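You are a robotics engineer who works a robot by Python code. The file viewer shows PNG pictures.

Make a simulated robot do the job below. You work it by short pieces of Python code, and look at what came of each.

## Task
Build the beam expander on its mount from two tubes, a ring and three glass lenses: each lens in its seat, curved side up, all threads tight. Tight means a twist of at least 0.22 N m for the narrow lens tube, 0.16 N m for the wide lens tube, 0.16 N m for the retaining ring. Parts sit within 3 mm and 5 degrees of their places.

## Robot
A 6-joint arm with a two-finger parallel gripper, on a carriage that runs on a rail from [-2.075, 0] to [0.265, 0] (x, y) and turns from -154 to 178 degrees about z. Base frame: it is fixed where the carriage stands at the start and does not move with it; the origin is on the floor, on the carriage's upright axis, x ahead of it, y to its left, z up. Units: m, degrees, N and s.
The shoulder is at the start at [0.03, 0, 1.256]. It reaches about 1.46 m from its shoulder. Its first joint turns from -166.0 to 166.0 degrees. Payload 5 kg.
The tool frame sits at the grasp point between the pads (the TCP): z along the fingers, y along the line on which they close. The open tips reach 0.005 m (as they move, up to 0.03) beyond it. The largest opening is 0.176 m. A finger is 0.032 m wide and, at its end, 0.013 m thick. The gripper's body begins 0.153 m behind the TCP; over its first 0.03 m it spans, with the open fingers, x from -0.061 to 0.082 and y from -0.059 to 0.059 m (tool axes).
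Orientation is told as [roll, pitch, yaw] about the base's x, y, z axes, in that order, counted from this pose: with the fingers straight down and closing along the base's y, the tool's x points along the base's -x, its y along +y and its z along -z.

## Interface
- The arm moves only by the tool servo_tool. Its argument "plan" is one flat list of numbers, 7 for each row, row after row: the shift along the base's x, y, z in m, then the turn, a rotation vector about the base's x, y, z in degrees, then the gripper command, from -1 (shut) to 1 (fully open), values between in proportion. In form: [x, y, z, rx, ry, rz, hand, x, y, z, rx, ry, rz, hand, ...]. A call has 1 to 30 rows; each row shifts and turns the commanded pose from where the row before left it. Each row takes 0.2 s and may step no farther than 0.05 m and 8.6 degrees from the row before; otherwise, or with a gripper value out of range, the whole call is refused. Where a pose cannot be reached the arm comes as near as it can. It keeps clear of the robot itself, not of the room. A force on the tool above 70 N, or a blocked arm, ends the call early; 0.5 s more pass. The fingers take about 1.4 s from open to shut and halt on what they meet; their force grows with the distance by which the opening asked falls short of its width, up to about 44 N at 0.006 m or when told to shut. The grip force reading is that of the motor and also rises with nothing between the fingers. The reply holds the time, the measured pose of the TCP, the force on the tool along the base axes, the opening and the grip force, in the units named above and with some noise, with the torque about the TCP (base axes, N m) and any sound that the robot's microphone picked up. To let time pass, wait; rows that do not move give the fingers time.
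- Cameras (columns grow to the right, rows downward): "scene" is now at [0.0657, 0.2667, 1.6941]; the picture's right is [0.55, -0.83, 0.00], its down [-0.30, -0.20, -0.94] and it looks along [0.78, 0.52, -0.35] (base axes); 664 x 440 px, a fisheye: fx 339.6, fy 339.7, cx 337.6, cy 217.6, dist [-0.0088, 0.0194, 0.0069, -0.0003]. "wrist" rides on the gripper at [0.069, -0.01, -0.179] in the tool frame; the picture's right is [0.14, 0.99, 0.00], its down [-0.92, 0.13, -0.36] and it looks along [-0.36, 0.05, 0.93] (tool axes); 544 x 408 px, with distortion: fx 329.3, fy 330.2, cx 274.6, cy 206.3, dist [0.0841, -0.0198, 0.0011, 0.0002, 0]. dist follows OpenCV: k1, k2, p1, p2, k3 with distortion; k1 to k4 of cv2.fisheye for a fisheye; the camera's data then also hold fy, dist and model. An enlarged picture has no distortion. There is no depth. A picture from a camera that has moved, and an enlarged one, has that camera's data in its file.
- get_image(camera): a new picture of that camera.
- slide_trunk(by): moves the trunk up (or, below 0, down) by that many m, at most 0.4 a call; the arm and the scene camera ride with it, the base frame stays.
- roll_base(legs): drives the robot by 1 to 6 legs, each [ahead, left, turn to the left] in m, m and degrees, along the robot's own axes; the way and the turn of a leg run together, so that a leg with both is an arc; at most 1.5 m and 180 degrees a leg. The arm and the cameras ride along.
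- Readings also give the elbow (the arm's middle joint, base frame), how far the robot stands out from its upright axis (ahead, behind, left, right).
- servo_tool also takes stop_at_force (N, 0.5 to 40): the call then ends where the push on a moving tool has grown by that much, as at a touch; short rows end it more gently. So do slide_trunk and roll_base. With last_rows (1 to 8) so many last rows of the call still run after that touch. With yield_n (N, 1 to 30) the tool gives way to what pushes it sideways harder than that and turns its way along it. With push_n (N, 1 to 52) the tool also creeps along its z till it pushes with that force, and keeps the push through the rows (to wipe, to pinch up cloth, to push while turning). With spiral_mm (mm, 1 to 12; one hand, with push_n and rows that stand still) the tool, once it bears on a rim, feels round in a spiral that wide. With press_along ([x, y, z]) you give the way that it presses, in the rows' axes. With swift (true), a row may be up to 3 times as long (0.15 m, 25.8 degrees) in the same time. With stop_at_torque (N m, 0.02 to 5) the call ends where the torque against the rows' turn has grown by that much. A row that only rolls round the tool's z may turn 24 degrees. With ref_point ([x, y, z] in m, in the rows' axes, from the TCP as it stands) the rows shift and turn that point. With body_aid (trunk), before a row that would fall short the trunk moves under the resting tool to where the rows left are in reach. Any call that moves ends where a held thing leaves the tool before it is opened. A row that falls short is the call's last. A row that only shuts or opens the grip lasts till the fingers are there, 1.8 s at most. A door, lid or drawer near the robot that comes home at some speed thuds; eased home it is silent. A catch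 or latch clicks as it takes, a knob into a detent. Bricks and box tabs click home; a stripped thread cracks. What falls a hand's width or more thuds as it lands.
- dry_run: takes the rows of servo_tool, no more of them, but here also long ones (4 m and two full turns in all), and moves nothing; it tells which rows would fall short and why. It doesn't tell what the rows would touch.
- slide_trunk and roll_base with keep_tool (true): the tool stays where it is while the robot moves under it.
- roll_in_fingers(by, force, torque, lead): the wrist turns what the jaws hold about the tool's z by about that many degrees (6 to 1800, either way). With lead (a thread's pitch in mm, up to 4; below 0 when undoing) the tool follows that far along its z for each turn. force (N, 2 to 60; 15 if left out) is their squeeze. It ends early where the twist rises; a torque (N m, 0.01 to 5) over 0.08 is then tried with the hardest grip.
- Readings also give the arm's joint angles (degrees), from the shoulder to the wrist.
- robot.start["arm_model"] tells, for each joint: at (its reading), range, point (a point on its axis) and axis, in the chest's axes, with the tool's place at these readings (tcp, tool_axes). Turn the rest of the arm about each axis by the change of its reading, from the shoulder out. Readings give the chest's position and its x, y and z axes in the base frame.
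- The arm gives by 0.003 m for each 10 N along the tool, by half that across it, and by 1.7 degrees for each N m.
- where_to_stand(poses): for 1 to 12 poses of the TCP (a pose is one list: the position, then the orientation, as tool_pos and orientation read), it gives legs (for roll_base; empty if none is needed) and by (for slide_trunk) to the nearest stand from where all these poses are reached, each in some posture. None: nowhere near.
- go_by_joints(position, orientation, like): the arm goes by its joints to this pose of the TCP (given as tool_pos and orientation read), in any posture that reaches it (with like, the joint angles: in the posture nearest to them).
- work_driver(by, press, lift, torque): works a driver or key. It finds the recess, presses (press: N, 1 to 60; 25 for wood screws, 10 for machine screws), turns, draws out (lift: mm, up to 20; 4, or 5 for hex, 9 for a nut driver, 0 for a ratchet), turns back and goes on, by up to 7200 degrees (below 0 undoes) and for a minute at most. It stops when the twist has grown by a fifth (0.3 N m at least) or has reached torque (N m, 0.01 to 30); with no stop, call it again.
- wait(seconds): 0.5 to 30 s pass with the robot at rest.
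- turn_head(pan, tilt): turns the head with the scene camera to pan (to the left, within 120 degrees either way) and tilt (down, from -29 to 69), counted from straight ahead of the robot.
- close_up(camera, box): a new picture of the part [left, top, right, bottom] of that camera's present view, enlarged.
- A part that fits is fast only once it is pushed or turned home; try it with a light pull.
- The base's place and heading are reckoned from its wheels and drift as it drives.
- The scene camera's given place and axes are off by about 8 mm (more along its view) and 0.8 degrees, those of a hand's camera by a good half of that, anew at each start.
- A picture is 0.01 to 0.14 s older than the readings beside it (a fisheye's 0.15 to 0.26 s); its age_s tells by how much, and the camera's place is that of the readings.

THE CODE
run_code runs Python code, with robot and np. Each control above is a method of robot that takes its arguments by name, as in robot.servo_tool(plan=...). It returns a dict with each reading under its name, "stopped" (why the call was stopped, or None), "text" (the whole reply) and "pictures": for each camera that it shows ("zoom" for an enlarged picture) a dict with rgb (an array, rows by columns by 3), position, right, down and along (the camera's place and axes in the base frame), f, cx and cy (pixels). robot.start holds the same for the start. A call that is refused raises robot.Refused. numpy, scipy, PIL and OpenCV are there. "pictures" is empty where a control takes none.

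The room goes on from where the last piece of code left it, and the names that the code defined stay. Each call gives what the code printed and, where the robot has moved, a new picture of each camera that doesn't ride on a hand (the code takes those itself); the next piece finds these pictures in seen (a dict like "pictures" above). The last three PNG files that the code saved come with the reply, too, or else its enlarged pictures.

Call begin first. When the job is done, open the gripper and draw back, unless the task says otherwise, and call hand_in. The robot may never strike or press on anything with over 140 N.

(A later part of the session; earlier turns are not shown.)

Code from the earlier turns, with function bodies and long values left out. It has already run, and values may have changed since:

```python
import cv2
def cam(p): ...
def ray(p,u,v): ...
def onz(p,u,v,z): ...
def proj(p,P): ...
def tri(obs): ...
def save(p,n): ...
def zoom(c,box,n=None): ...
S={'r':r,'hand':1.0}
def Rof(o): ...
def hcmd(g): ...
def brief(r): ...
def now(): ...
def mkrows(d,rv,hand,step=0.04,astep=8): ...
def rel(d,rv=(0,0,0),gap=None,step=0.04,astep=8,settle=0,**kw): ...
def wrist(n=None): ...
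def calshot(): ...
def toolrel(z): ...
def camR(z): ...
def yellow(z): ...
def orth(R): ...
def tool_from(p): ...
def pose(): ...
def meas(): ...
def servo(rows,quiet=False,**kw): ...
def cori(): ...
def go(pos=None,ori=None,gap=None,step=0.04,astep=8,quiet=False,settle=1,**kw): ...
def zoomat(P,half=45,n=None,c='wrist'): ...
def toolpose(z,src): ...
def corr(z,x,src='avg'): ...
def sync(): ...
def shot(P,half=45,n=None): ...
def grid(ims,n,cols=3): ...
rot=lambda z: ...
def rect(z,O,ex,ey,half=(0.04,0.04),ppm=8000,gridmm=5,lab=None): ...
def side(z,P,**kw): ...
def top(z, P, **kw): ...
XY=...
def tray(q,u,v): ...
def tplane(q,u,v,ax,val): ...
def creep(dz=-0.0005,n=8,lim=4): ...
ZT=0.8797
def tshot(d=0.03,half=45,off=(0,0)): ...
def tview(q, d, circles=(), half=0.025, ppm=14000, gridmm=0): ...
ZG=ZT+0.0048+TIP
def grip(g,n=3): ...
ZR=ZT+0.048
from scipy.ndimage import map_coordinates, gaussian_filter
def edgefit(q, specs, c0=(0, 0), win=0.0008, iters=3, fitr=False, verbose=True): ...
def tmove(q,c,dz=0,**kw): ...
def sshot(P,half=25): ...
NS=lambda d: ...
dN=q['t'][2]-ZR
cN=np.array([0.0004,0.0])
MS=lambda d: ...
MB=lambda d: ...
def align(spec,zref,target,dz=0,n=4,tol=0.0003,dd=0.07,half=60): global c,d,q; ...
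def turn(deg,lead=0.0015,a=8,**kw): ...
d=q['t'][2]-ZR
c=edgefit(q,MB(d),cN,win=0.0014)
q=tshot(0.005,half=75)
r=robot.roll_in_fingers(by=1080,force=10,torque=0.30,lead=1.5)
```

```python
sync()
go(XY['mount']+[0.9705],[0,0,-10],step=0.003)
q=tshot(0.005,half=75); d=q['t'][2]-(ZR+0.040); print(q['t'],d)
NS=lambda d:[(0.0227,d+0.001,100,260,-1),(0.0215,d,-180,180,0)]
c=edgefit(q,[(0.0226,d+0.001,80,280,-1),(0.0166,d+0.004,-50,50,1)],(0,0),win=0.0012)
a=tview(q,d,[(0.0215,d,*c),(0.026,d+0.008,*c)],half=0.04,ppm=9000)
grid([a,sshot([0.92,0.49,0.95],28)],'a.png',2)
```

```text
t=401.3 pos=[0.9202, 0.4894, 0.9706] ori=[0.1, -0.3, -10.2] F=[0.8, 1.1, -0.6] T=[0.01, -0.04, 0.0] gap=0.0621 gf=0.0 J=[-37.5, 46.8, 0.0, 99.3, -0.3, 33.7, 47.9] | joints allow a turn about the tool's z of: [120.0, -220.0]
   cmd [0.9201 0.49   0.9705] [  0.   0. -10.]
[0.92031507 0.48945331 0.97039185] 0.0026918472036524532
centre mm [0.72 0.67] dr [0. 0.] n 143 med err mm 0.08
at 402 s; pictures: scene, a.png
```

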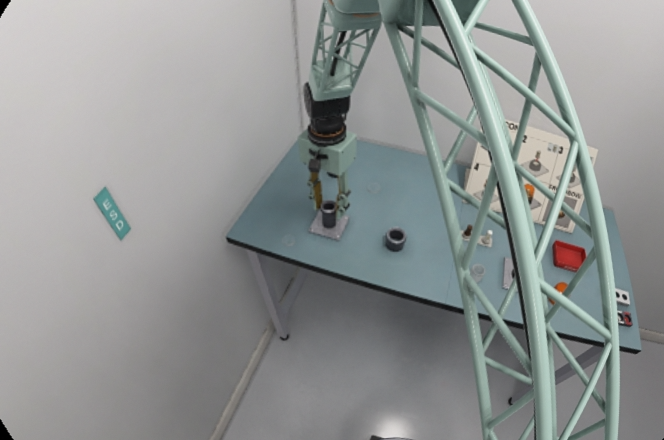

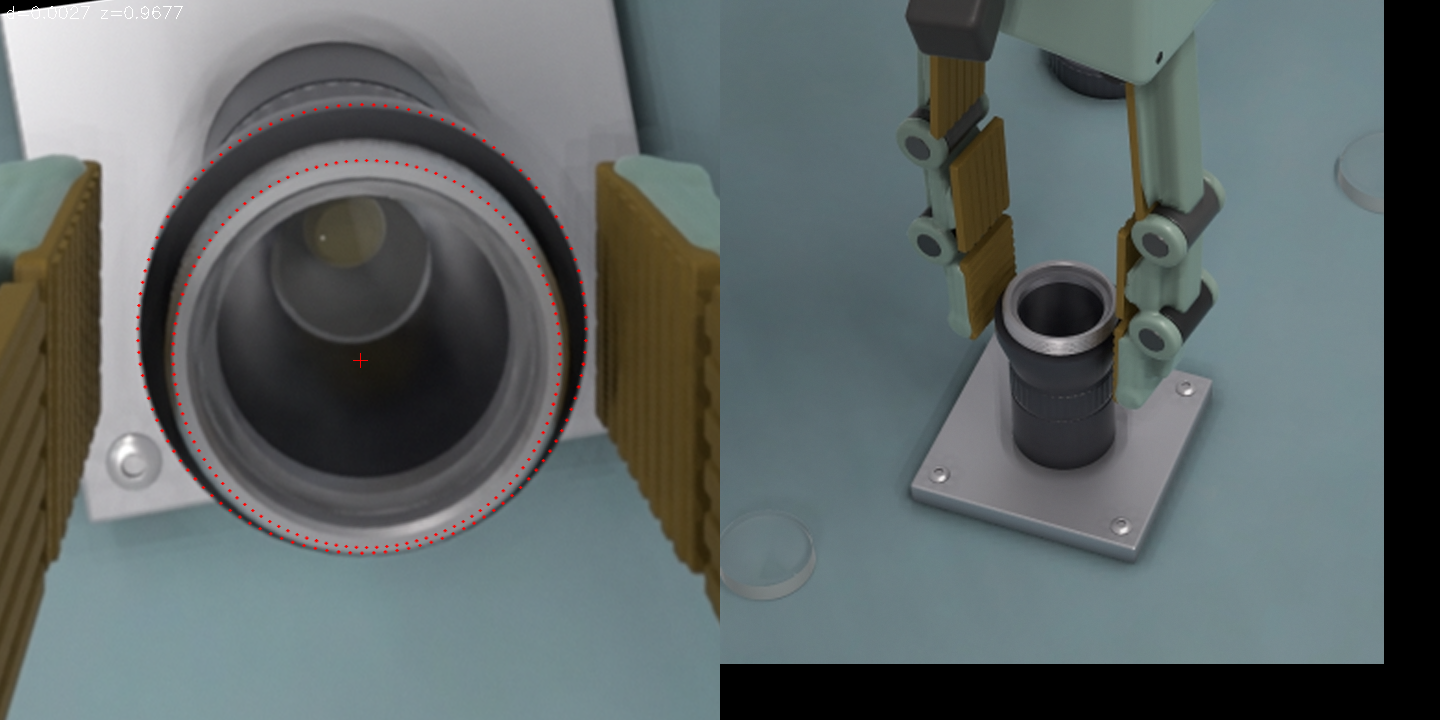

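```python
def tq(n=6):
    T=[];F=[];O=[]
    for i in range(n):
        r=now(); T.append(r['ft_torque']); F.append(r['mean force']); O.append(r['orientation'][2])
    return np.mean(T,0),np.mean(F,0),np.mean(O)
def twist_test(lim,step=0.3,nmax=30):
    for i in range(nmax):
        r=servo([[0,0,0,0,0,-step,S['hand']],[0,0,0,0,0,0,S['hand']]],quiet=True)
        T,F,o=tq(); print(i,'Tz %.3f'%(T[2]-T0[2]),'yaw %.2f'%o,F.round(1),r['joint angles'][6],r['finger_gap'],[r[k] for k in r if 'sound' in k or 'hear' in k])
        if T[2]-T0[2]>lim or r['stopped']: break
tmove(q,c*0.7)
T0,F0,o=tq(10); print(T0,F0,o)
grip(0.056,2); grip(0.047,5)
print(tq())
twist_test(0.28)
```

```text
t=402.4 pos=[0.9203, 0.49, 0.9708] ori=[0.0, -0.3, -10.2] F=[-0.6, 0.2, -0.4] T=[-0.02, 0.01, -0.03] gap=0.0620 gf=0.1 J=[-37.5, 46.7, 0.0, 99.2, -0.3, 33.8, 48.1] | mean force: [0.33, 0.37, 0.02] | joints allow a turn about the tool's z of: [120.0, -220.0]
[-0.012 -0.006  0.001] [-0.134  0.017 -0.016] -10.2
t=408.3 pos=[0.9203, 0.4899, 0.9708] ori=[0.0, -0.3, -10.2] F=[-0.3, 0.3, -0.8] T=[0.02, 0.02, 0.01] gap=0.0560 gf=0.5 J=[-37.5, 46.7, 0.0, 99.2, -0.3, 33.8, 48.0] | mean force: [-0.24, 0.05, 0.36] | joints allow a turn about the tool's z of: [120.0, -220.0]
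t=409.9 pos=[0.9203, 0.4898, 0.9708] ori=[0.1, -0.2, -10.2] F=[-0.1, -0.3, 0.0] T=[-0.04, -0.02, -0.04] gap=0.0505 gf=20.2 J=[-37.5, 46.7, 0.0, 99.2, -0.3, 33.8, 47.9] | mean force: [0.13, 0.07, -0.19] | joints allow a turn about the tool's z of: [120.0, -220.0]
(array([-0.01166667,  0.01166667, -0.00666667]), array([-0.065     , -0.07166667,  0.175     ]), np.float64(-10.200000000000001))
0 Tz 0.026 yaw -10.20 [ 0.2 -0.   0. ] 47.9 0.0505 []
1 Tz 0.081 yaw -10.48 [-0.  -0.1 -0.1] 48.0 0.0505 []
2 Tz 0.109 yaw -10.82 [-0.3 -0.   0. ] 48.3 0.0505 []
3 Tz 0.077 yaw -10.90 [-0.  -0.1  0. ] 48.6 0.0505 []
4 Tz 0.111 yaw -11.12 [-0.3 -0.2  2.6] 48.8 0.0505 []
5 Tz 0.101 yaw -11.53 [-0.1 -0.   2.7] 49.1 0.0505 []
6 Tz 0.116 yaw -11.98 [-0.3 -0.2  2.6] 49.4 0.0505 []
7 Tz 0.109 yaw -12.27 [2.7 0.9 2.4] 49.8 0.0505 []
8 Tz 0.104 yaw -12.57 [2.8 0.9 2.4] 50.3 0.0505 []
9 Tz 0.114 yaw -12.90 [2.8 0.8 2.3] 50.3 0.0505 []
10 Tz 0.092 yaw -13.00 [2.8 1.1 2.5] 50.7 0.0505 []
11 Tz 0.097 yaw -13.37 [2.9 0.9 2.5] 51.0 0.0505 []
12 Tz 0.106 yaw -13.67 [ 0.3 -0.1  2.9] 51.3 0.0505 []
13 Tz 0.112 yaw -13.90 [ 0.2 -0.1  3. ] 51.5 0.0505 []
14 Tz 0.127 yaw -14.28 [ 0.  -0.2  3. ] 51.8 0.0505 []
15 Tz 0.126 yaw -14.55 [0.2 0.2 0.1] 52.2 0.0505 []
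16 Tz 0.107 yaw -14.97 [ 1.3 -3.1  0.1] 52.6 0.0505 []
17 Tz 0.067 yaw -15.00 [-0.2 -0.5  2.5] 52.9 0.0505 []
18 Tz 0.126 yaw -15.33 [ 0.1 -0.1  2.6] 53.0 0.0505 []
19 Tz 0.119 yaw -15.73 [ 1.1 -3.2  2.9] 53.3 0.0505 []
20 Tz 0.129 yaw -15.93 [ 0.2 -0.5  2.7] 53.7 0.0505 []
21 Tz 0.091 yaw -16.35 [-0.  -0.5  2.6] 54.1 0.0505 []
22 Tz 0.106 yaw -16.68 [ 0.  -0.4  2.6] 54.4 0.0505 []
23 Tz 0.127 yaw -17.00 [ 0.2 -0.3  2.8] 54.7 0.0505 []
24 Tz 0.107 yaw -17.35 [ 0.1 -0.2  2.8] 55.0 0.0505 []
25 Tz 0.084 yaw -17.67 [0.  0.  0.1] 55.1 0.0505 []
26 Tz 0.127 yaw -17.93 [-0.3 -0.2  2.6] 55.5 0.0505 []
27 Tz 0.134 yaw -18.38 [-0.2  0.1  2.6] 55.8 0.0505 []
28 Tz 0.099 yaw -18.40 [-0.1 -0.1  2.7] 56.1 0.0505 []
29 Tz 0.102 yaw -18.77 [2.7 0.8 2.4] 56.3 0.0505 []
at 519 s; pictures: scene
```

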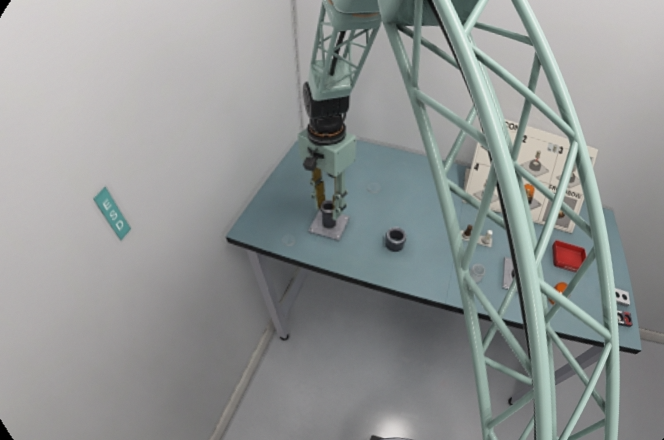

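```python
qa=q
qb=tshot(0.005,half=75)
def unwrap(q,cw,r,z0,z1,a0=-70,a1=70,ppd=8,ppm=12000,ref=180):
    a=np.radians(ref+np.arange(a0,a1,1/ppd)); zz=np.arange(z1,z0,-1/ppm)
    A,Z=np.meshgrid(a,zz)
    P=np.stack([cw[0]+r*np.cos(A),cw[1]+r*np.sin(A),Z],-1)
    uv=proj(q,P.reshape(-1,3)).reshape(*A.shape,2).astype(np.float32)
    im=cv2.remap(q['rgb'],uv[...,0],uv[...,1],cv2.INTER_CUBIC)
    return im
def enh(im):
    g=im.astype(float).mean(2); lo,hi=np.percentile(g,[1,99]); return np.repeat(np.clip((g-lo)/(hi-lo)*255,0,255).astype(np.uint8)[...,None],3,2)
ims=[]
for qq in (qa,qb):
    dd=qq['t'][2]-(ZR+0.040)
    cc=edgefit(qq,[(0.0226,dd+0.001,80,280,-1),(0.0166,dd+0.004,-50,50,1)],(0,0),win=0.0012)
    cw=qq['t']+qq['R']@np.r_[cc,dd]
    ims.append(enh(unwrap(qq,cw,0.0212,0.915,0.94,-50,50,ppd=10)))
grid(ims,'a.png',1)
grid([qa,qb],'b.png',2)
```

```text
centre mm [0.72 0.67] dr [0. 0.] n 143 med err mm 0.08
centre mm [ 0.26 -0.07] dr [0. 0.] n 141 med err mm 0.08
at 519 s; pictures: scene, a.png, b.png
```

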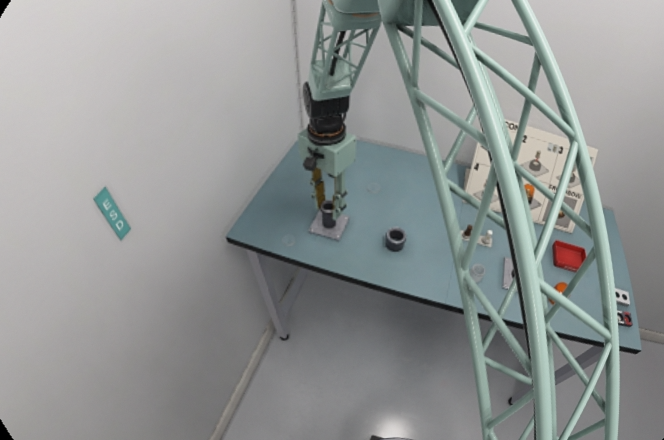

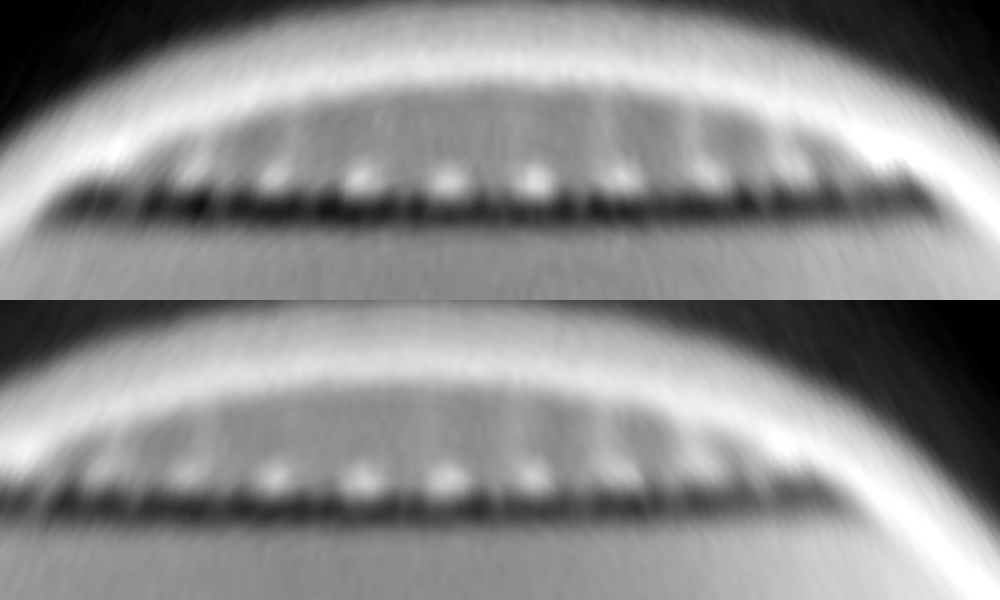

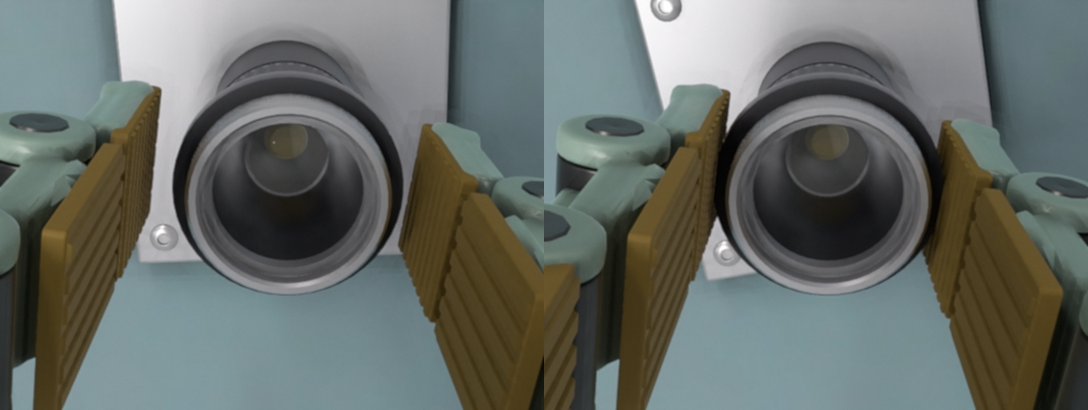

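```python
def knurl(qq):
    dd=qq['t'][2]-(ZR+0.040)
    cc=edgefit(qq,[(0.0226,dd+0.001,80,280,-1),(0.0166,dd+0.004,-50,50,1)],(0,0),win=0.0012,verbose=False)
    cw=qq['t']+qq['R']@np.r_[cc,dd]
    return enh(unwrap(qq,cw,0.0212,0.915,0.932,-50,50,ppd=10))
for i in range(6):
    r=servo([[0,0,0,0,0,-0.7,S['hand']]],quiet=True); print(r['time_s'],r['ft_torque'],r['orientation'],r['force'])
    if r['ft_torque'][2]>0.3: break
for i in range(5):
    r=now(); print(r['time_s'],r['ft_torque'],r['orientation'])
qc=tshot(0.005,half=75)
grid([knurl(x) for x in (qa,qb,qc)],'a.png',1)
```

```text
519.5 [-0.03, -0.01, 0.31] [0.1, -0.2, -19.1] [-0.9, -0.3, 3.3]
520.0 [0.0, 0.01, 0.23] [0.0, -0.2, -19.4]
520.5 [-0.01, 0.03, 0.14] [-0.1, -0.2, -19.5]
521.0 [-0.04, -0.02, 0.12] [0.1, -0.2, -19.6]
521.5 [0.03, 0.02, 0.08] [0.1, -0.2, -19.6]
522.0 [0.0, 0.02, 0.1] [0.1, -0.2, -19.6]
at 523 s; pictures: scene, a.png
```

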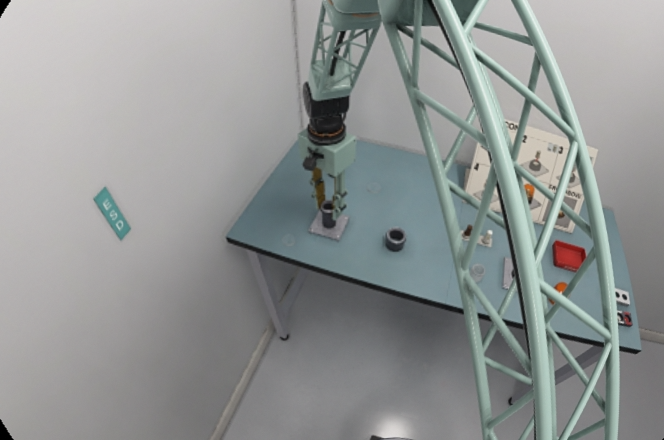

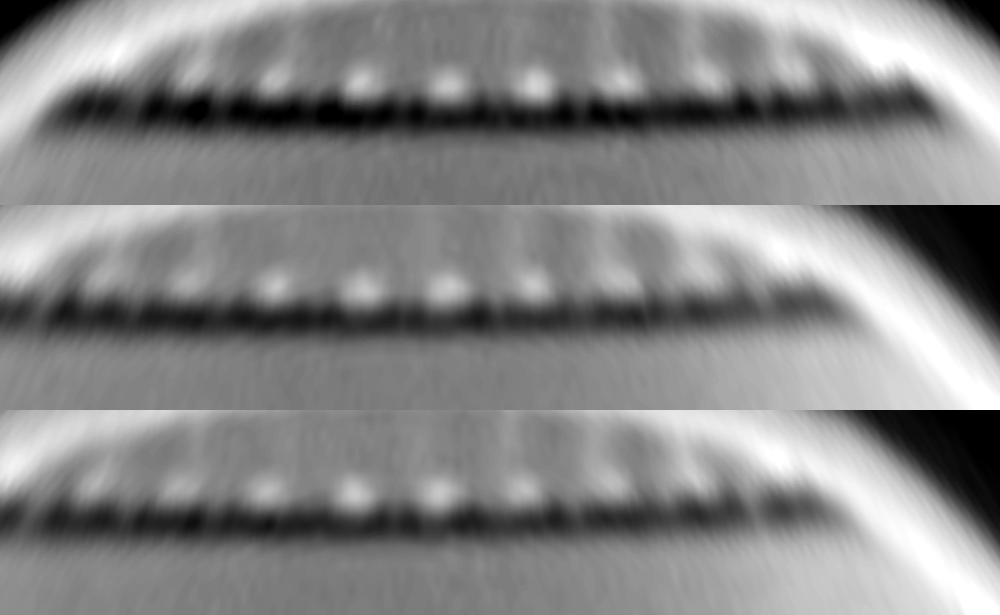

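```python
for i in range(4):
    T,F,o=tq(10); print(S['r']['time_s'],T.round(3),F.round(1),round(o,2))
```

```text
527.6 [-0.012 -0.002  0.075] [ 0.1 -0.1  2.8] -19.61
532.7 [-0.011  0.001  0.087] [ 0.1 -0.1  2.8] -19.7
537.8 [-0.006  0.002  0.088] [0.  0.  2.6] -19.7
542.9 [-0.01   0.011  0.067] [ 0.1 -0.1  2.7] -19.7
at 543 s; pictures: scene
```

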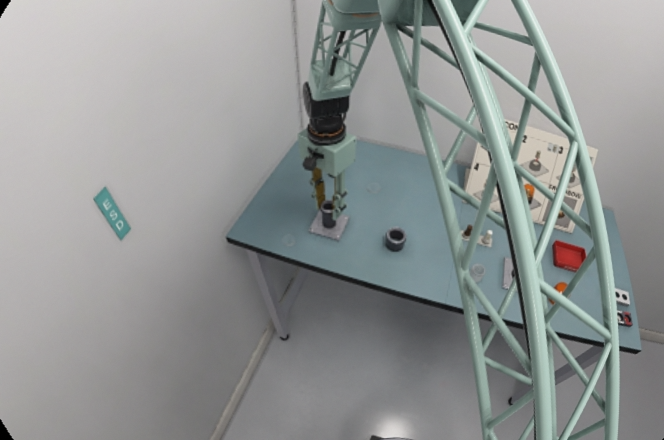

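```python
q1=tshot(0.005,half=75)
grip(0.060,3)
q2=tshot(0.005,half=75)
robot.wait(seconds=30)
q3=tshot(0.005,half=75)
print(tq(8))
def phase(qq):
    im=knurl(qq)[...,0].astype(float); s=im[65:100,200:700].mean(0); s-=gaussian_filter(s,40)
    a=np.arange(200,700)/10
    return np.degrees(np.angle((s*np.hanning(len(s))*np.exp(1j*np.radians(a*42))).sum()))/42
print([round(phase(x),2) for x in (qa,qb,qc,q1,q2,q3)],[x['ori'][2] for x in (qa,qb,qc,q1,q2,q3)])
grid([knurl(x) for x in (q1,q2,q3)],'a.png',1)
```

```text
t=544.4 pos=[0.9202, 0.4898, 0.9706] ori=[0.1, -0.2, -19.7] F=[-0.6, -0.1, -0.5] T=[-0.01, -0.02, 0.01] gap=0.0601 gf=0.5 J=[-37.5, 46.8, 0.0, 99.2, -0.3, 34.0, 57.5] | mean force: [0.08, -0.1, 0.52] | joints allow a turn about the tool's z of: [110.0, -230.0]
(array([ 0.005  ,  0.00125, -0.00125]), array([0.045  , 0.03   , 0.00625]), np.float64(-19.7))
[np.float64(1.89), np.float64(1.76), np.float64(0.86), np.float64(0.75), np.float64(0.84), np.float64(0.83)] [-10.2, -18.8, -19.6, -19.7, -19.7, -19.7]
at 580 s; pictures: scene, a.png
```

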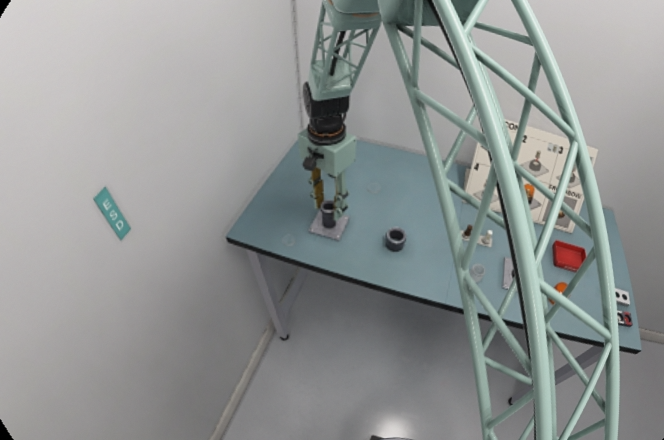

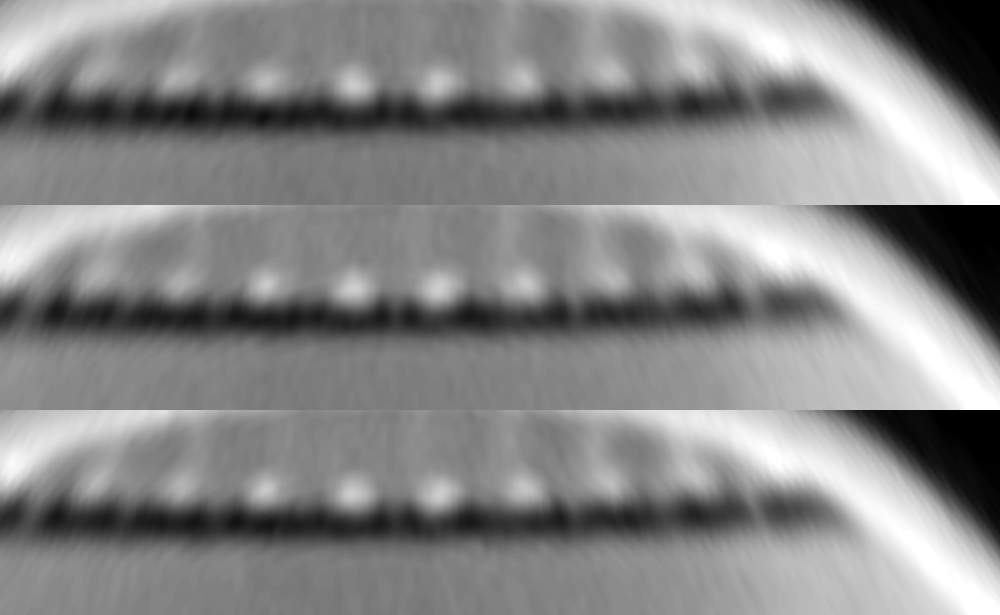

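```python
grip(0.055,2); grip(0.047,5)
LOG=[]
def steps(step,n,cap):
    out=[]
    for i in range(n):
        r=servo([[0,0,0,0,0,-step,S['hand']]],quiet=True)
        out.append((r['time_s'],r['orientation'][2],r['ft_torque'][2],r['force'][2]))
        if abs(r['ft_torque'][2])>cap or r['stopped']: break
    LOG.append(out); print(' '.join('[%.1f %.1f %.2f]'%o[:3] for o in out)); return out
def relax(n=8):
    out=[]
    for i in range(n):
        r=now(); out.append((r['time_s'],r['orientation'][2],r['ft_torque'][2]))
    print('relax',' '.join('[%.1f %.1f %.2f]'%o for o in out)); return out
steps(-0.5,12,0.45)
relax(10)
q4=tshot(0.005,half=75); print(phase(q4),q4['ori'])
```

```text
t=580.3 pos=[0.9202, 0.4898, 0.9707] ori=[0.1, -0.2, -19.7] F=[0.3, -0.3, 0.4] T=[0.01, 0.02, 0.03] gap=0.0554 gf=0.0 J=[-37.5, 46.8, 0.0, 99.2, -0.3, 34.0, 57.5] | mean force: [0.0, -0.29, 0.13] | joints allow a turn about the tool's z of: [110.0, -230.0]
t=581.7 pos=[0.9203, 0.4898, 0.9707] ori=[0.1, -0.2, -19.7] F=[-0.6, -0.7, 2.3] T=[-0.01, -0.02, 0.03] gap=0.0510 gf=24.3 J=[-37.5, 46.8, 0.0, 99.1, -0.4, 34.0, 57.5] | mean force: [-0.21, -0.4, 1.7] | joints allow a turn about the tool's z of: [110.0, -230.0]
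[582.2 -19.5 -0.13] [582.5 -19.2 -0.20] [583.0 -18.6 -0.17] [583.3 -18.4 -0.23] [583.7 -17.8 -0.22] [584.1 -17.1 -0.26] [584.6 -16.6 -0.25] [584.8 -16.4 -0.24] [585.2 -15.9 -0.24] [585.4 -15.5 -0.36] [585.7 -15.0 -0.34] [586.0 -14.5 -0.31]
relax [586.5 -14.2 -0.09] [587.0 -14.0 -0.11] [587.5 -14.0 -0.10] [588.0 -14.0 0.00] [588.6 -13.9 -0.08] [589.1 -13.9 -0.04] [589.6 -13.9 -0.01] [590.1 -13.9 0.02] [590.6 -13.9 -0.04] [591.1 -13.9 0.13]
-4.12052570898037 [0.0, 0.1, -13.9]
at 592 s; pictures: scene, 1020_zoom.png
```

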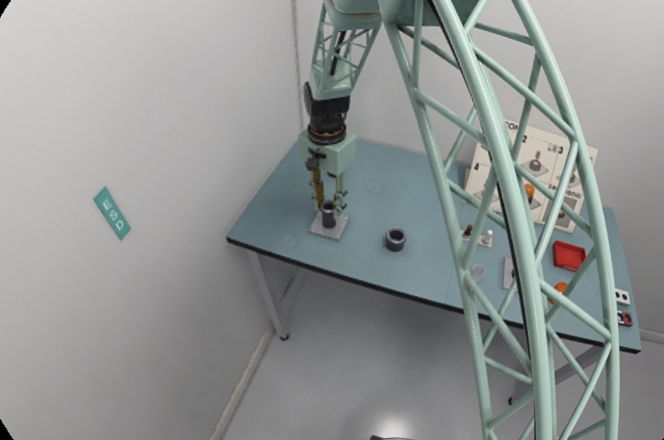

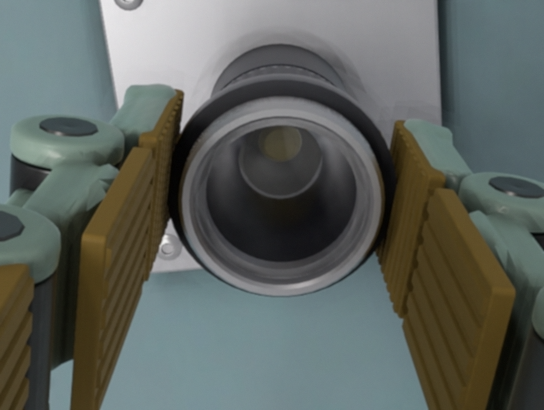

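```python
p=robot.get_image(camera='scene')['pictures']['scene']
u,v=proj(p,np.array([0.92,0.49,0.93]))[0]; print(u,v)
SB=[int(u)-20,int(v)-24,int(u)+20,int(v)+16]
def sav(n=4):
    zs=[zoom('scene',SB) for i in range(n)]
    z=dict(zs[0]); z['rgb']=np.mean([x['rgb'] for x in zs],0); return z
s0=sav(); print(cam(s0))
im=np.clip((s0['rgb']/255)**0.7*400-60,0,255).astype(np.uint8)
save(cv2.resize(im,None,fx=1.5,fy=1.5,interpolation=cv2.INTER_CUBIC),'a.png')
```

```text
328.3551498795863 215.23516185235528
{'position': array([0.3115, 0.2395, 1.6484]), 'right': array([ 0.3431, -0.9393,  0.    ]), 'down': array([-0.6973, -0.2547, -0.67  ]), 'along': array([ 0.6293,  0.2299, -0.7424]), 'f': 2477.0, 'cx': 402.1, 'cy': 380.0, 'age_s': 0.206}
at 592 s; pictures: a.png
```

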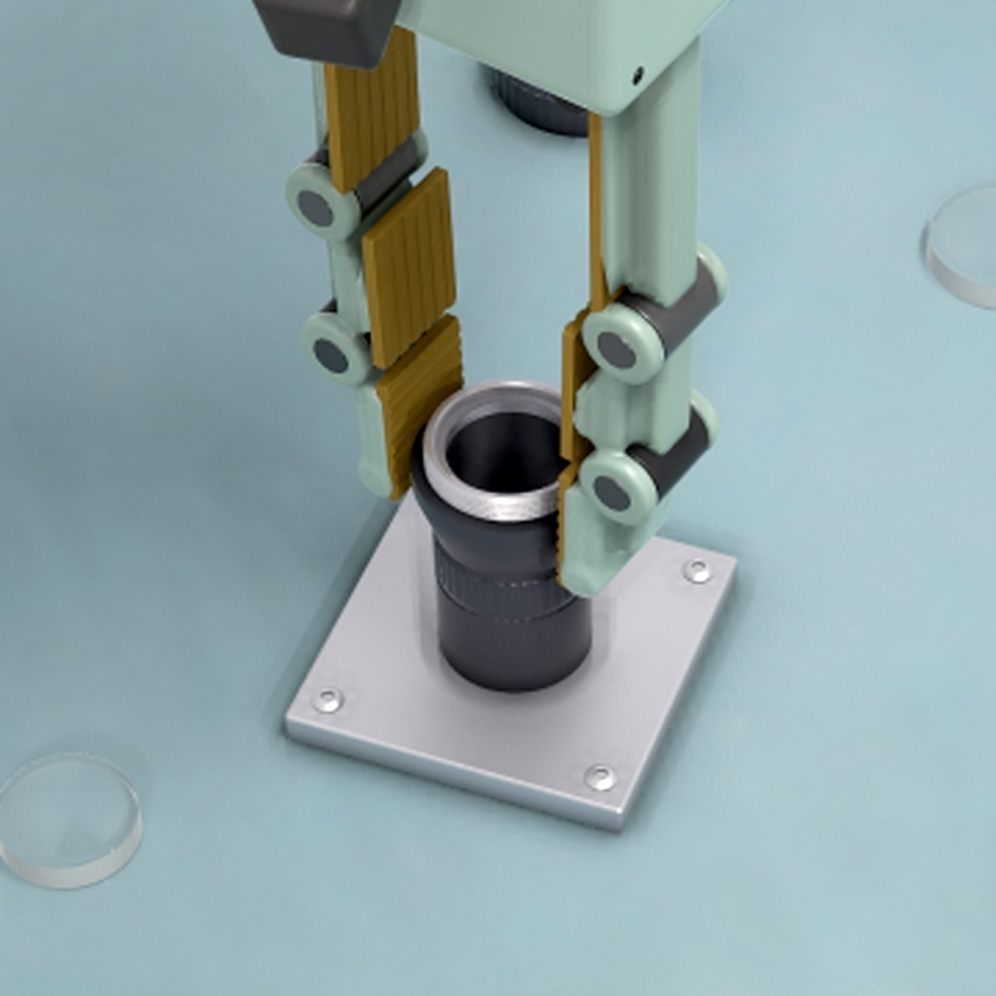

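```python
# shift the scene picture's principal point so that the plate screws match
scr=[(328/1.5,700/1.5),(599/1.5,778/1.5),(698/1.5,571/1.5)]
ctr=np.mean([scr[0],scr[2]],0)
SOFF=ctr-proj(s0,np.array([0.9201,0.49,0.891]))[0]; print(SOFF)
def sun(z,r,z0,z1,a0=-55,a1=25,ppd=8):
    z=dict(z); z['cx']+=SOFF[0]; z['cy']+=SOFF[1]; z['rgb']=z['rgb'].astype(np.float32)
    return unwrap(z,XY['mount'],r,z0,z1,a0,a1,ppd=ppd,ppm=10000,ref=202)
def sphase(z,r=0.021,z0=0.9245,z1=0.9315,N=42,a0=-55,a1=25):
    g=sun(z,r,z0,z1,a0,a1).mean(2).mean(0); g=g-gaussian_filter(g,30)
    a=a0+np.arange(len(g))/8
    w=(g*np.hanning(len(g))*np.exp(1j*np.radians(a*N))).sum()/len(g)
    return round(np.degrees(np.angle(w))/N,2),round(abs(w),2)
save(enh(sun(s0,0.021,0.912,0.942)),'a.png')
for N in (36,38,40,41,42,43,44,48): print(N,sphase(s0,N=N))
print([sphase(sav(2)) for i in range(3)])
```

```text
[ 5.31273648 -3.95016308]
36 (np.float64(3.57), np.float64(0.15))
38 (np.float64(2.34), np.float64(0.16))
40 (np.float64(1.5), np.float64(0.12))
41 (np.float64(1.31), np.float64(0.09))
42 (np.float64(1.4), np.float64(0.07))
43 (np.float64(1.61), np.float64(0.07))
44 (np.float64(1.57), np.float64(0.09))
48 (np.float64(-0.14), np.float64(0.11))
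[(np.float64(1.6), np.float64(0.08)), (np.float64(1.47), np.float64(0.09)), (np.float64(1.26), np.float64(0.09))]
at 592 s; pictures: a.png
```

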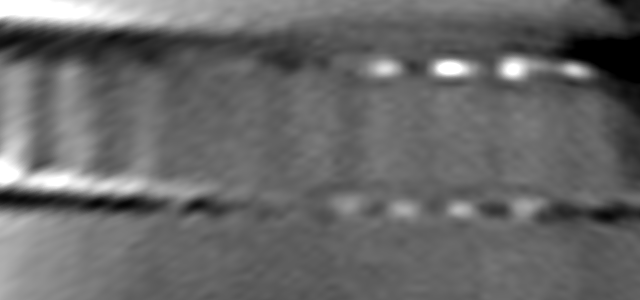

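```python
def sp(n=2):
    z=sav(n)
    return sphase(z,z0=0.934,z1=0.9365,N=44,a0=-18,a1=26),sphase(z,N=44,a0=-65,a1=-28)
print([sp() for i in range(3)])
for k in range(4):
    o=steps(0.5,4,0.45); a=sp(1); relax(4); print('   ',a,sp())
```

```text
[((np.float64(1.19), np.float64(1.44)), (np.float64(3.61), np.float64(0.66))), ((np.float64(1.23), np.float64(1.41)), (np.float64(3.6), np.float64(0.64))), ((np.float64(1.17), np.float64(1.46)), (np.float64(3.6), np.float64(0.62)))]
[592.1 -13.9 0.29] [592.6 -14.1 0.24] [593.0 -14.5 0.29] [593.4 -15.1 0.41]
relax [593.9 -15.4 0.19] [594.4 -15.5 0.04] [594.9 -15.6 0.16] [595.5 -15.6 0.07]
    ((np.float64(0.84), np.float64(1.31)), (np.float64(2.51), np.float64(0.68))) ((np.float64(-0.07), np.float64(1.34)), (np.float64(1.81), np.float64(0.84)))
[595.8 -15.7 0.29] [596.2 -15.9 0.32] [596.4 -16.3 0.44] [596.9 -16.9 0.39]
relax [597.4 -17.2 0.32] [597.9 -17.3 0.12] [598.4 -17.5 0.08] [599.0 -17.5 0.07]
    ((np.float64(-0.98), np.float64(1.12)), (np.float64(0.79), np.float64(0.76))) ((np.float64(-1.87), np.float64(1.13)), (np.float64(-0.06), np.float64(0.75)))
[599.2 -17.6 0.27] [599.6 -18.0 0.35] [600.0 -18.5 0.37] [600.3 -18.8 0.40]
relax [600.8 -19.1 0.19] [601.3 -19.4 0.21] [601.8 -19.6 0.08] [602.4 -19.6 0.07]
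    ((np.float64(-2.72), np.float64(1.21)), (np.float64(-0.9), np.float64(0.87))) ((np.float64(-3.78), np.float64(1.17)), (np.float64(-1.41), np.float64(0.79)))
[602.6 -19.6 0.27] [603.0 -19.8 0.32] [603.4 -20.5 0.41] [603.9 -21.1 0.41]
relax [604.4 -21.2 0.23] [604.9 -21.4 0.06] [605.4 -21.4 0.10] [606.0 -21.6 0.15]
    ((np.float64(3.59), np.float64(1.33)), (np.float64(-2.99), np.float64(0.64))) ((np.float64(2.54), np.float64(0.8)), (np.float64(-3.93), np.float64(0.98)))
at 606 s; pictures: scene, 1076_zoom.png, 1081_zoom.png, 1082_zoom.png
```

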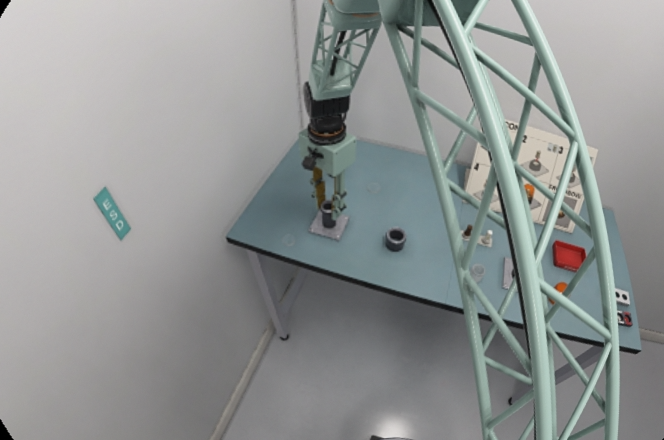

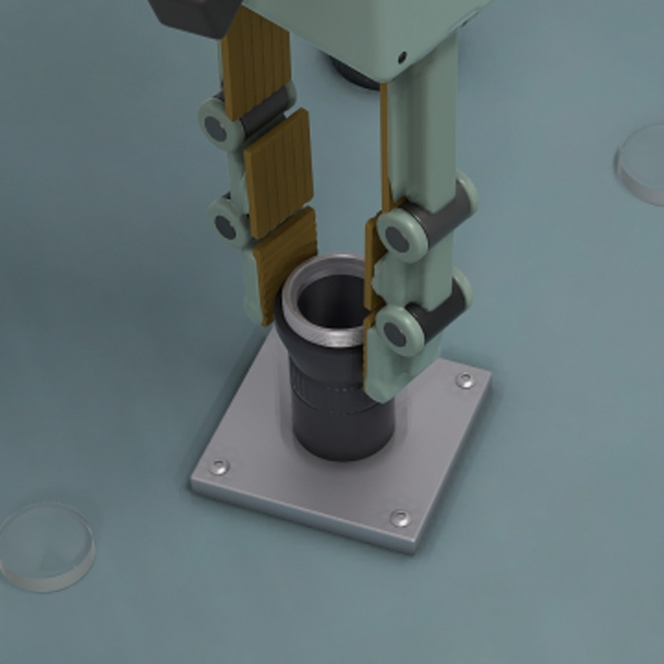

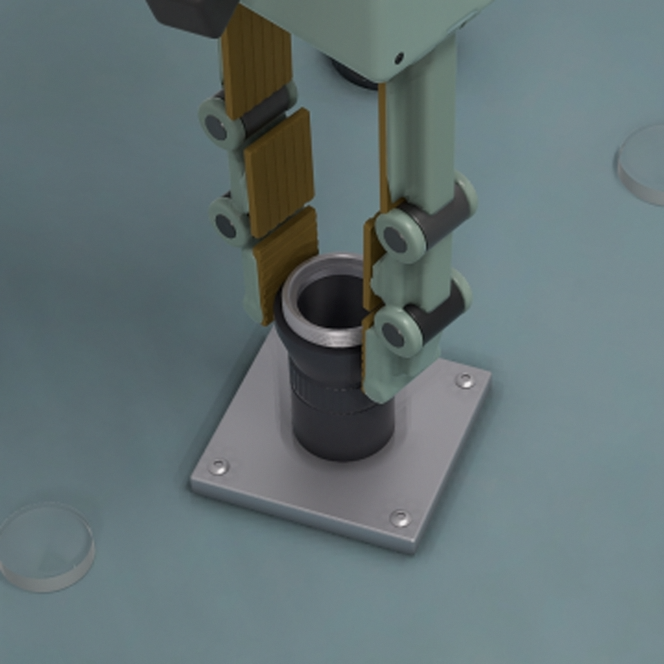

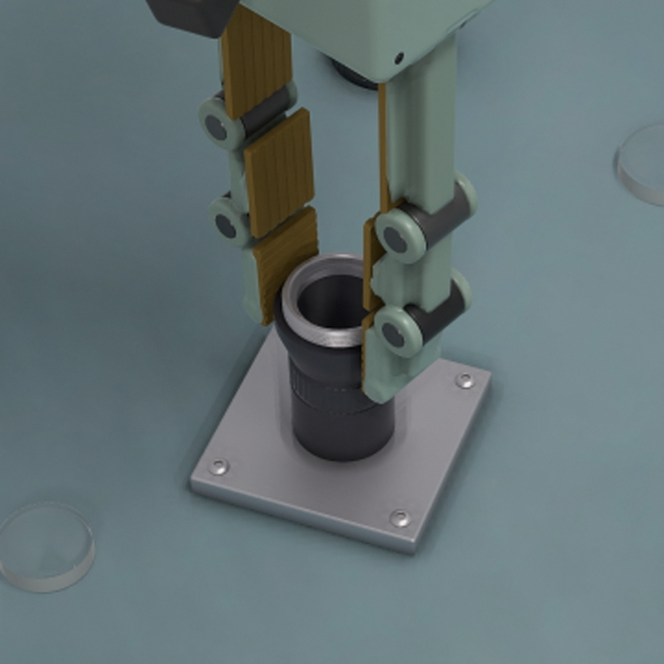

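```python
for k in range(6):
    o=steps(-0.7,14,0.55)
    print('   mean',np.mean([x[2] for x in o[3:]]).round(3),'rate',round((o[-1][1]-o[3][1])/(o[-1][0]-o[3][0]),2) if len(o)>4 else None)
    if abs(np.mean([x[2] for x in o[-5:]]))<0.05 or abs(o[-1][2])>0.55: break
relax(6); print(S['r']['force'],S['r']['finger_gap'])
```

```text
[606.4 -21.6 -0.19] [606.8 -21.1 -0.30] [607.2 -20.5 -0.37] [607.7 -19.7 -0.36] [608.2 -19.1 -0.38] [608.7 -18.1 -0.38] [609.0 -17.8 -0.38] [609.5 -16.7 -0.30] [609.8 -16.2 -0.38] [610.3 -15.4 -0.35] [610.6 -15.1 -0.33] [611.1 -13.8 -0.26] [611.5 -13.2 -0.26] [611.9 -12.6 -0.32]
   mean -0.336 rate 1.69
[612.4 -11.9 -0.33] [612.7 -11.2 -0.30] [613.1 -10.3 -0.24] [613.5 -9.7 -0.29] [613.8 -9.2 -0.27] [614.2 -8.3 -0.34] [614.7 -7.7 -0.27] [615.0 -7.1 -0.29] [615.4 -6.2 -0.28] [615.8 -5.7 -0.23] [616.2 -4.7 -0.26] [616.7 -4.0 -0.22] [617.1 -3.4 -0.24] [617.4 -2.8 -0.22]
   mean -0.265 rate 1.77
[617.8 -1.9 -0.26] [618.3 -1.1 -0.25] [618.7 -0.4 -0.21] [619.1 0.2 -0.25] [619.5 0.9 -0.22] [619.8 1.4 -0.19] [620.1 2.0 -0.20] [620.5 3.0 -0.25] [621.0 3.8 -0.19] [621.4 4.5 -0.25] [621.8 5.2 -0.20] [622.2 5.9 -0.22] [622.6 6.6 -0.24] [623.0 7.3 -0.22]
   mean -0.221 rate 1.82
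[623.4 8.0 -0.19] [623.8 8.6 -0.21] [624.2 9.5 -0.20] [624.6 10.1 -0.21] [625.0 10.8 -0.22] [625.4 11.7 -0.20] [625.8 12.3 -0.21] [626.2 13.0 -0.13] [626.5 13.1 -0.21] [627.0 14.3 -0.14] [627.4 14.7 -0.19] [627.8 15.3 -0.14] [628.3 16.6 -0.20] [628.8 16.9 -0.18]
   mean -0.185 rate 1.62
[629.2 17.7 -0.23] [629.6 18.5 -0.17] [630.0 19.1 -0.19] [630.4 20.0 -0.18] [630.8 20.4 -0.15] [631.2 21.2 -0.18] [631.6 22.0 -0.16] [632.0 22.6 -0.17] [632.4 23.5 -0.15] [633.0 24.1 -0.18] [633.5 25.0 -0.18] [633.9 25.7 -0.16] [634.3 26.1 -0.16] [634.7 26.9 -0.15]
   mean -0.165 rate 1.6
[635.1 27.7 -0.14] [635.5 28.5 -0.15] [635.9 28.9 -0.16] [636.4 29.7 -0.16] [636.8 30.6 -0.16] [637.2 31.0 -0.19] [637.7 31.7 -0.15] [638.1 32.7 -0.12] [638.5 33.1 -0.11] [639.0 34.0 -0.12] [639.4 34.8 -0.13] [639.8 35.2 -0.16] [640.3 36.1 -0.11] [640.7 36.7 -0.13]
   mean -0.14 rate 1.63
relax [641.2 36.8 -0.10] [641.7 36.8 -0.05] [642.2 37.0 -0.04] [642.8 37.0 0.01] [643.3 37.0 0.00] [643.8 37.0 -0.02]
[0.5, 0.1, 2.6] 0.0506
at 644 s; pictures: scene
```

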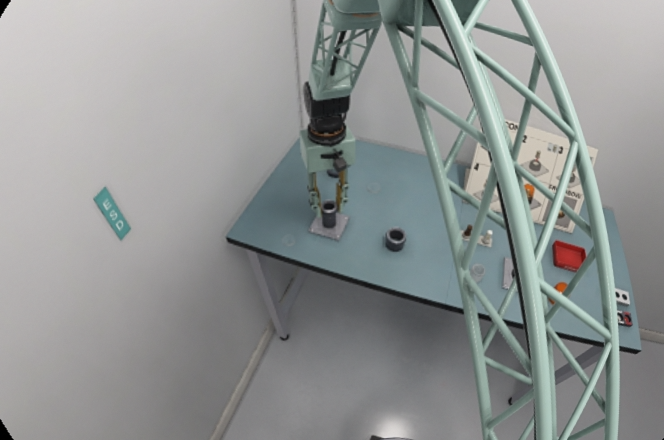

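```python
steps(0.35,10,0.45); relax(4)
steps(-0.35,10,0.45); relax(4)
steps(0.7,8,0.45); relax(4)
steps(-0.7,8,0.45); relax(4)
steps(2.0,4,0.45); relax(4)
steps(-2.0,4,0.45); relax(4)
```

```text
[644.0 37.0 0.09] [644.4 36.7 0.11] [644.6 36.5 0.11] [645.1 36.1 0.13] [645.6 35.7 0.12] [646.0 35.3 0.14] [646.3 35.0 0.15] [646.8 34.6 0.17] [647.1 34.4 0.15] [647.6 33.9 0.15]
relax [648.1 33.8 0.10] [648.6 33.7 0.03] [649.1 33.7 0.02] [649.6 33.7 0.05]
[649.9 33.7 0.05] [650.3 33.9 -0.14] [650.7 34.2 -0.14] [651.2 34.7 -0.14] [651.6 35.0 -0.14] [652.0 35.3 -0.13] [652.3 35.6 -0.15] [652.8 36.0 -0.10] [653.2 36.4 -0.11] [653.6 36.7 -0.15]
relax [654.1 36.9 -0.10] [654.6 36.9 -0.05] [655.1 36.9 -0.04] [655.6 36.9 -0.06]
[656.1 36.7 0.08] [656.5 36.0 0.10] [656.9 35.1 0.19] [657.3 34.4 0.15] [657.9 33.9 0.15] [658.4 33.0 0.17] [659.0 32.6 0.15] [659.5 31.6 0.18]
relax [660.0 31.5 0.06] [660.5 31.5 0.07] [661.0 31.5 0.01] [661.5 31.5 0.07]
[661.9 31.7 -0.14] [662.2 32.5 -0.15] [662.6 33.3 -0.16] [663.0 34.1 -0.13] [663.4 34.6 -0.14] [663.9 35.6 -0.11] [664.3 35.9 -0.08] [664.8 36.9 -0.11]
relax [665.3 36.9 -0.04] [665.8 36.9 -0.02] [666.3 36.9 0.02] [666.8 37.0 -0.08]
[667.4 35.2 0.12] [667.9 33.2 0.08] [668.4 31.5 0.15] [668.8 29.5 0.22]
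relax [669.3 29.2 0.06] [669.8 29.2 0.03] [670.3 29.2 0.04] [670.9 29.2 0.06]
[671.3 30.5 -0.18] [671.7 32.7 -0.14] [672.1 34.6 -0.10] [672.5 36.9 -0.12]
relax [673.0 37.1 -0.15] [673.5 37.1 -0.07] [674.0 37.0 -0.03] [674.5 37.0 -0.07]
at 675 s; pictures: scene
```

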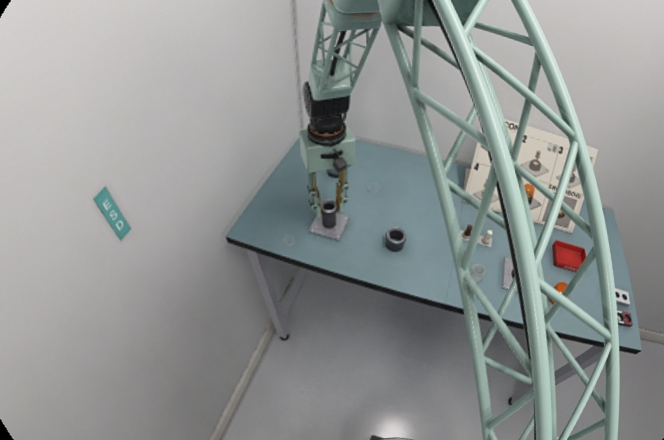

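```python
def tighten(target,step=1.0,maxdeg=120,lead=0.0015):
    out=[]
    for i in range(int(maxdeg/step)):
        r=servo([[0,0,-lead*step/360,0,0,-step,S['hand']]],quiet=True)
        out.append((r['orientation'][2],r['ft_torque'][2]))
        m=np.mean([o[1] for o in out[-5:]])
        if (len(out)>=5 and m>=target) or r['stopped'] or out[-1][1]>target+0.2: break
    print(' '.join('[%.0f %.2f]'%o for o in out)); print('last five mean',round(m,3)); brief(r)
    return out
tighten(0.33,maxdeg=60)
grip(0.064,3)
```

```text
[36 0.14] [35 0.15] [34 0.15] [33 0.17] [33 0.14] [31 0.15] [30 0.14] [29 0.16] [28 0.16] [27 0.16] [26 0.20] [25 0.20] [24 0.18] [23 0.15] [22 0.21] [21 0.18] [21 0.17] [19 0.21] [19 0.19] [18 0.19] [16 0.18] [16 0.18] [14 0.20] [13 0.13] [12 0.21] [12 0.24] [10 0.24] [9 0.28] [9 0.28] [8 0.23] [6 0.21] [6 0.27] [4 0.24] [4 0.30] [2 0.22] [2 0.30] [0 0.29] [-0 0.31] [-1 0.21] [-3 0.27] [-3 0.35] [-5 0.24] [-6 0.33] [-6 0.31] [-7 0.31] [-8 0.36] [-9 0.32] [-10 0.34] [-11 0.31] [-12 0.39]
last five mean 0.344
t=696.4 pos=[0.92, 0.4899, 0.9705] ori=[0.0, 0.1, -12.2] F=[-0.2, -2.7, 3.3] T=[0.01, 0.0, 0.39] gap=0.0506 gf=23.2 J=[-37.5, 46.8, 0.0, 99.0, 0.0, 34.2, 49.7] | joints allow a turn about the tool's z of: [120.0, -220.0]
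t=697.3 pos=[0.9192, 0.489, 0.97] ori=[0.0, 0.1, -12.8] F=[0.3, 0.4, -0.8] T=[0.04, 0.01, 0.0] gap=0.0637 gf=0.1 J=[-37.5, 46.9, 0.0, 99.0, 0.0, 34.1, 50.3] | mean force: [0.28, -0.77, 0.96] | joints allow a turn about the tool's z of: [120.0, -220.0]
at 697 s; pictures: scene
```

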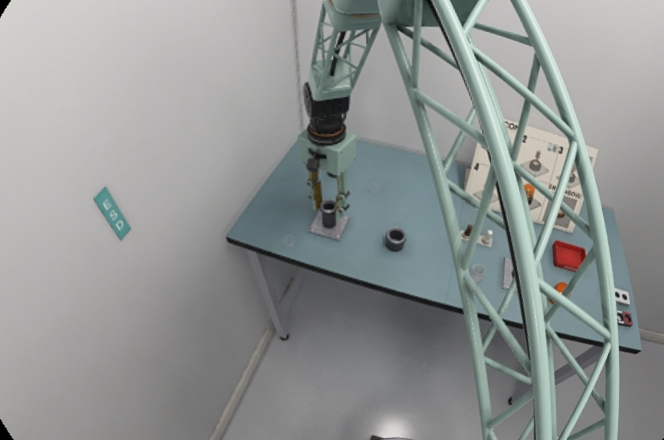

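```python
rel([0,0,0.07],step=0.012); sync()
go(XY['Lm']+[1.04],[0,0,0],gap=0.052,quiet=True); sync()
go(XY['Lm']+[0.94],[0,0,0],step=0.012,stop_at_force=4)
q=tshot(0.05,half=48); d=q['t'][2]-(ZT+0.010); print(q['t'],d)
LS=lambda r,d:[(r,d+0.0095,-60,60,0),(r,d+0.0005,120,240,0)]
c=edgefit(q,LS(0.019,d),(0,0),win=0.0012)
save(tview(q,d,[(0.019,d,*c),(0.019,d+0.01,*c)],half=0.03,ppm=12000),'a.png')
```

```text
t=699.0 pos=[0.9195, 0.4908, 1.0416] ori=[0.0, 0.0, -12.8] F=[-0.4, 0.1, 0.2] T=[-0.02, 0.02, -0.02] gap=0.0640 gf=0.0 J=[-37.5, 42.2, 0.0, 97.9, 0.0, 39.8, 50.2] | joints allow a turn about the tool's z of: [120.0, -220.0]
t=705.9 pos=[0.821, 0.5794, 0.9395] ori=[0.2, -0.1, 0.1] F=[-0.1, 0.0, -0.2] T=[0.05, -0.02, -0.03] gap=0.0521 gf=0.1 J=[-47.0, 48.3, 0.0, 101.3, 0.1, 30.5, 46.7] | joints allow a turn about the tool's z of: [120.0, -220.0]
   cmd [0.8234 0.5797 0.94  ] [ 0.  0. -0.]
[0.82101625 0.57964236 0.93982028] 0.050120277331789476
centre mm [-1.67 -0.33] dr [0. 0.] n 67 med err mm 0.719
at 706 s; pictures: scene, a.png
```

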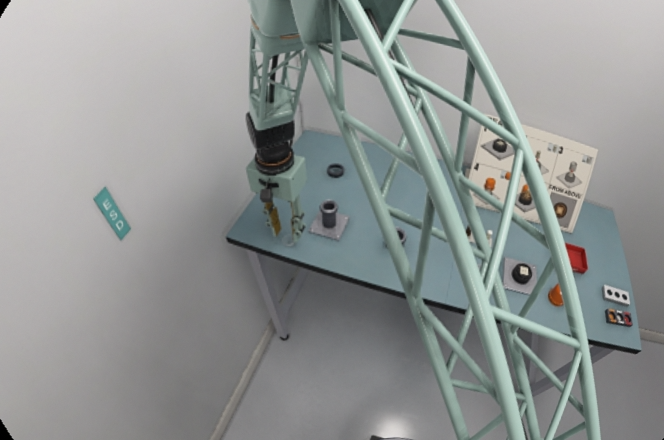

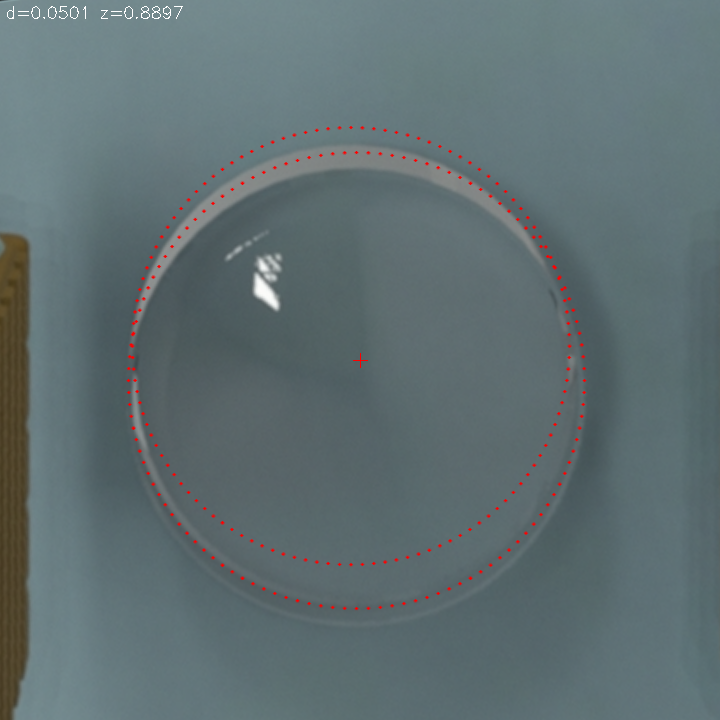

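```python
c=edgefit(q,LS(0.019,d),(-0.0031,-0.0002),win=0.0006)
print(q['t']+q['R']@np.r_[c,d])
v=q['R']@np.r_[c,0]; rel([v[0],v[1],0],step=0.003,gap=0.048,quiet=True)
rel([0,0,ZG-q['t'][2]],step=0.005,stop_at_force=4,settle=1)
q=tshot(0.03,half=52); d=q['t'][2]-(ZT+0.010); print(q['t'],d)
c=edgefit(q,LS(0.019,d),(0,0),win=0.0008)
save(tview(q,d,[(0.019,d,*c),(0.019,d+0.01,*c)],half=0.03,ppm=12000),'a.png')
```

```text
centre mm [-3.08 -0.32] dr [0. 0.] n 116 med err mm 0.113
[0.8241067  0.57949302 0.88969992]
t=708.8 pos=[0.8236, 0.5792, 0.9136] ori=[0.2, -0.1, 0.1] F=[0.4, 0.3, 0.6] T=[0.01, -0.03, -0.03] gap=0.0480 gf=0.0 J=[-46.8, 50.3, 0.0, 100.9, 0.2, 28.8, 46.5] | joints allow a turn about the tool's z of: [120.0, -220.0]
[0.82400592 0.57926058 0.91288955] 0.023189547069640715
centre mm [ 0.35 -0.25] dr [0. 0.] n 118 med err mm 0.11
at 709 s; pictures: scene, a.png
```

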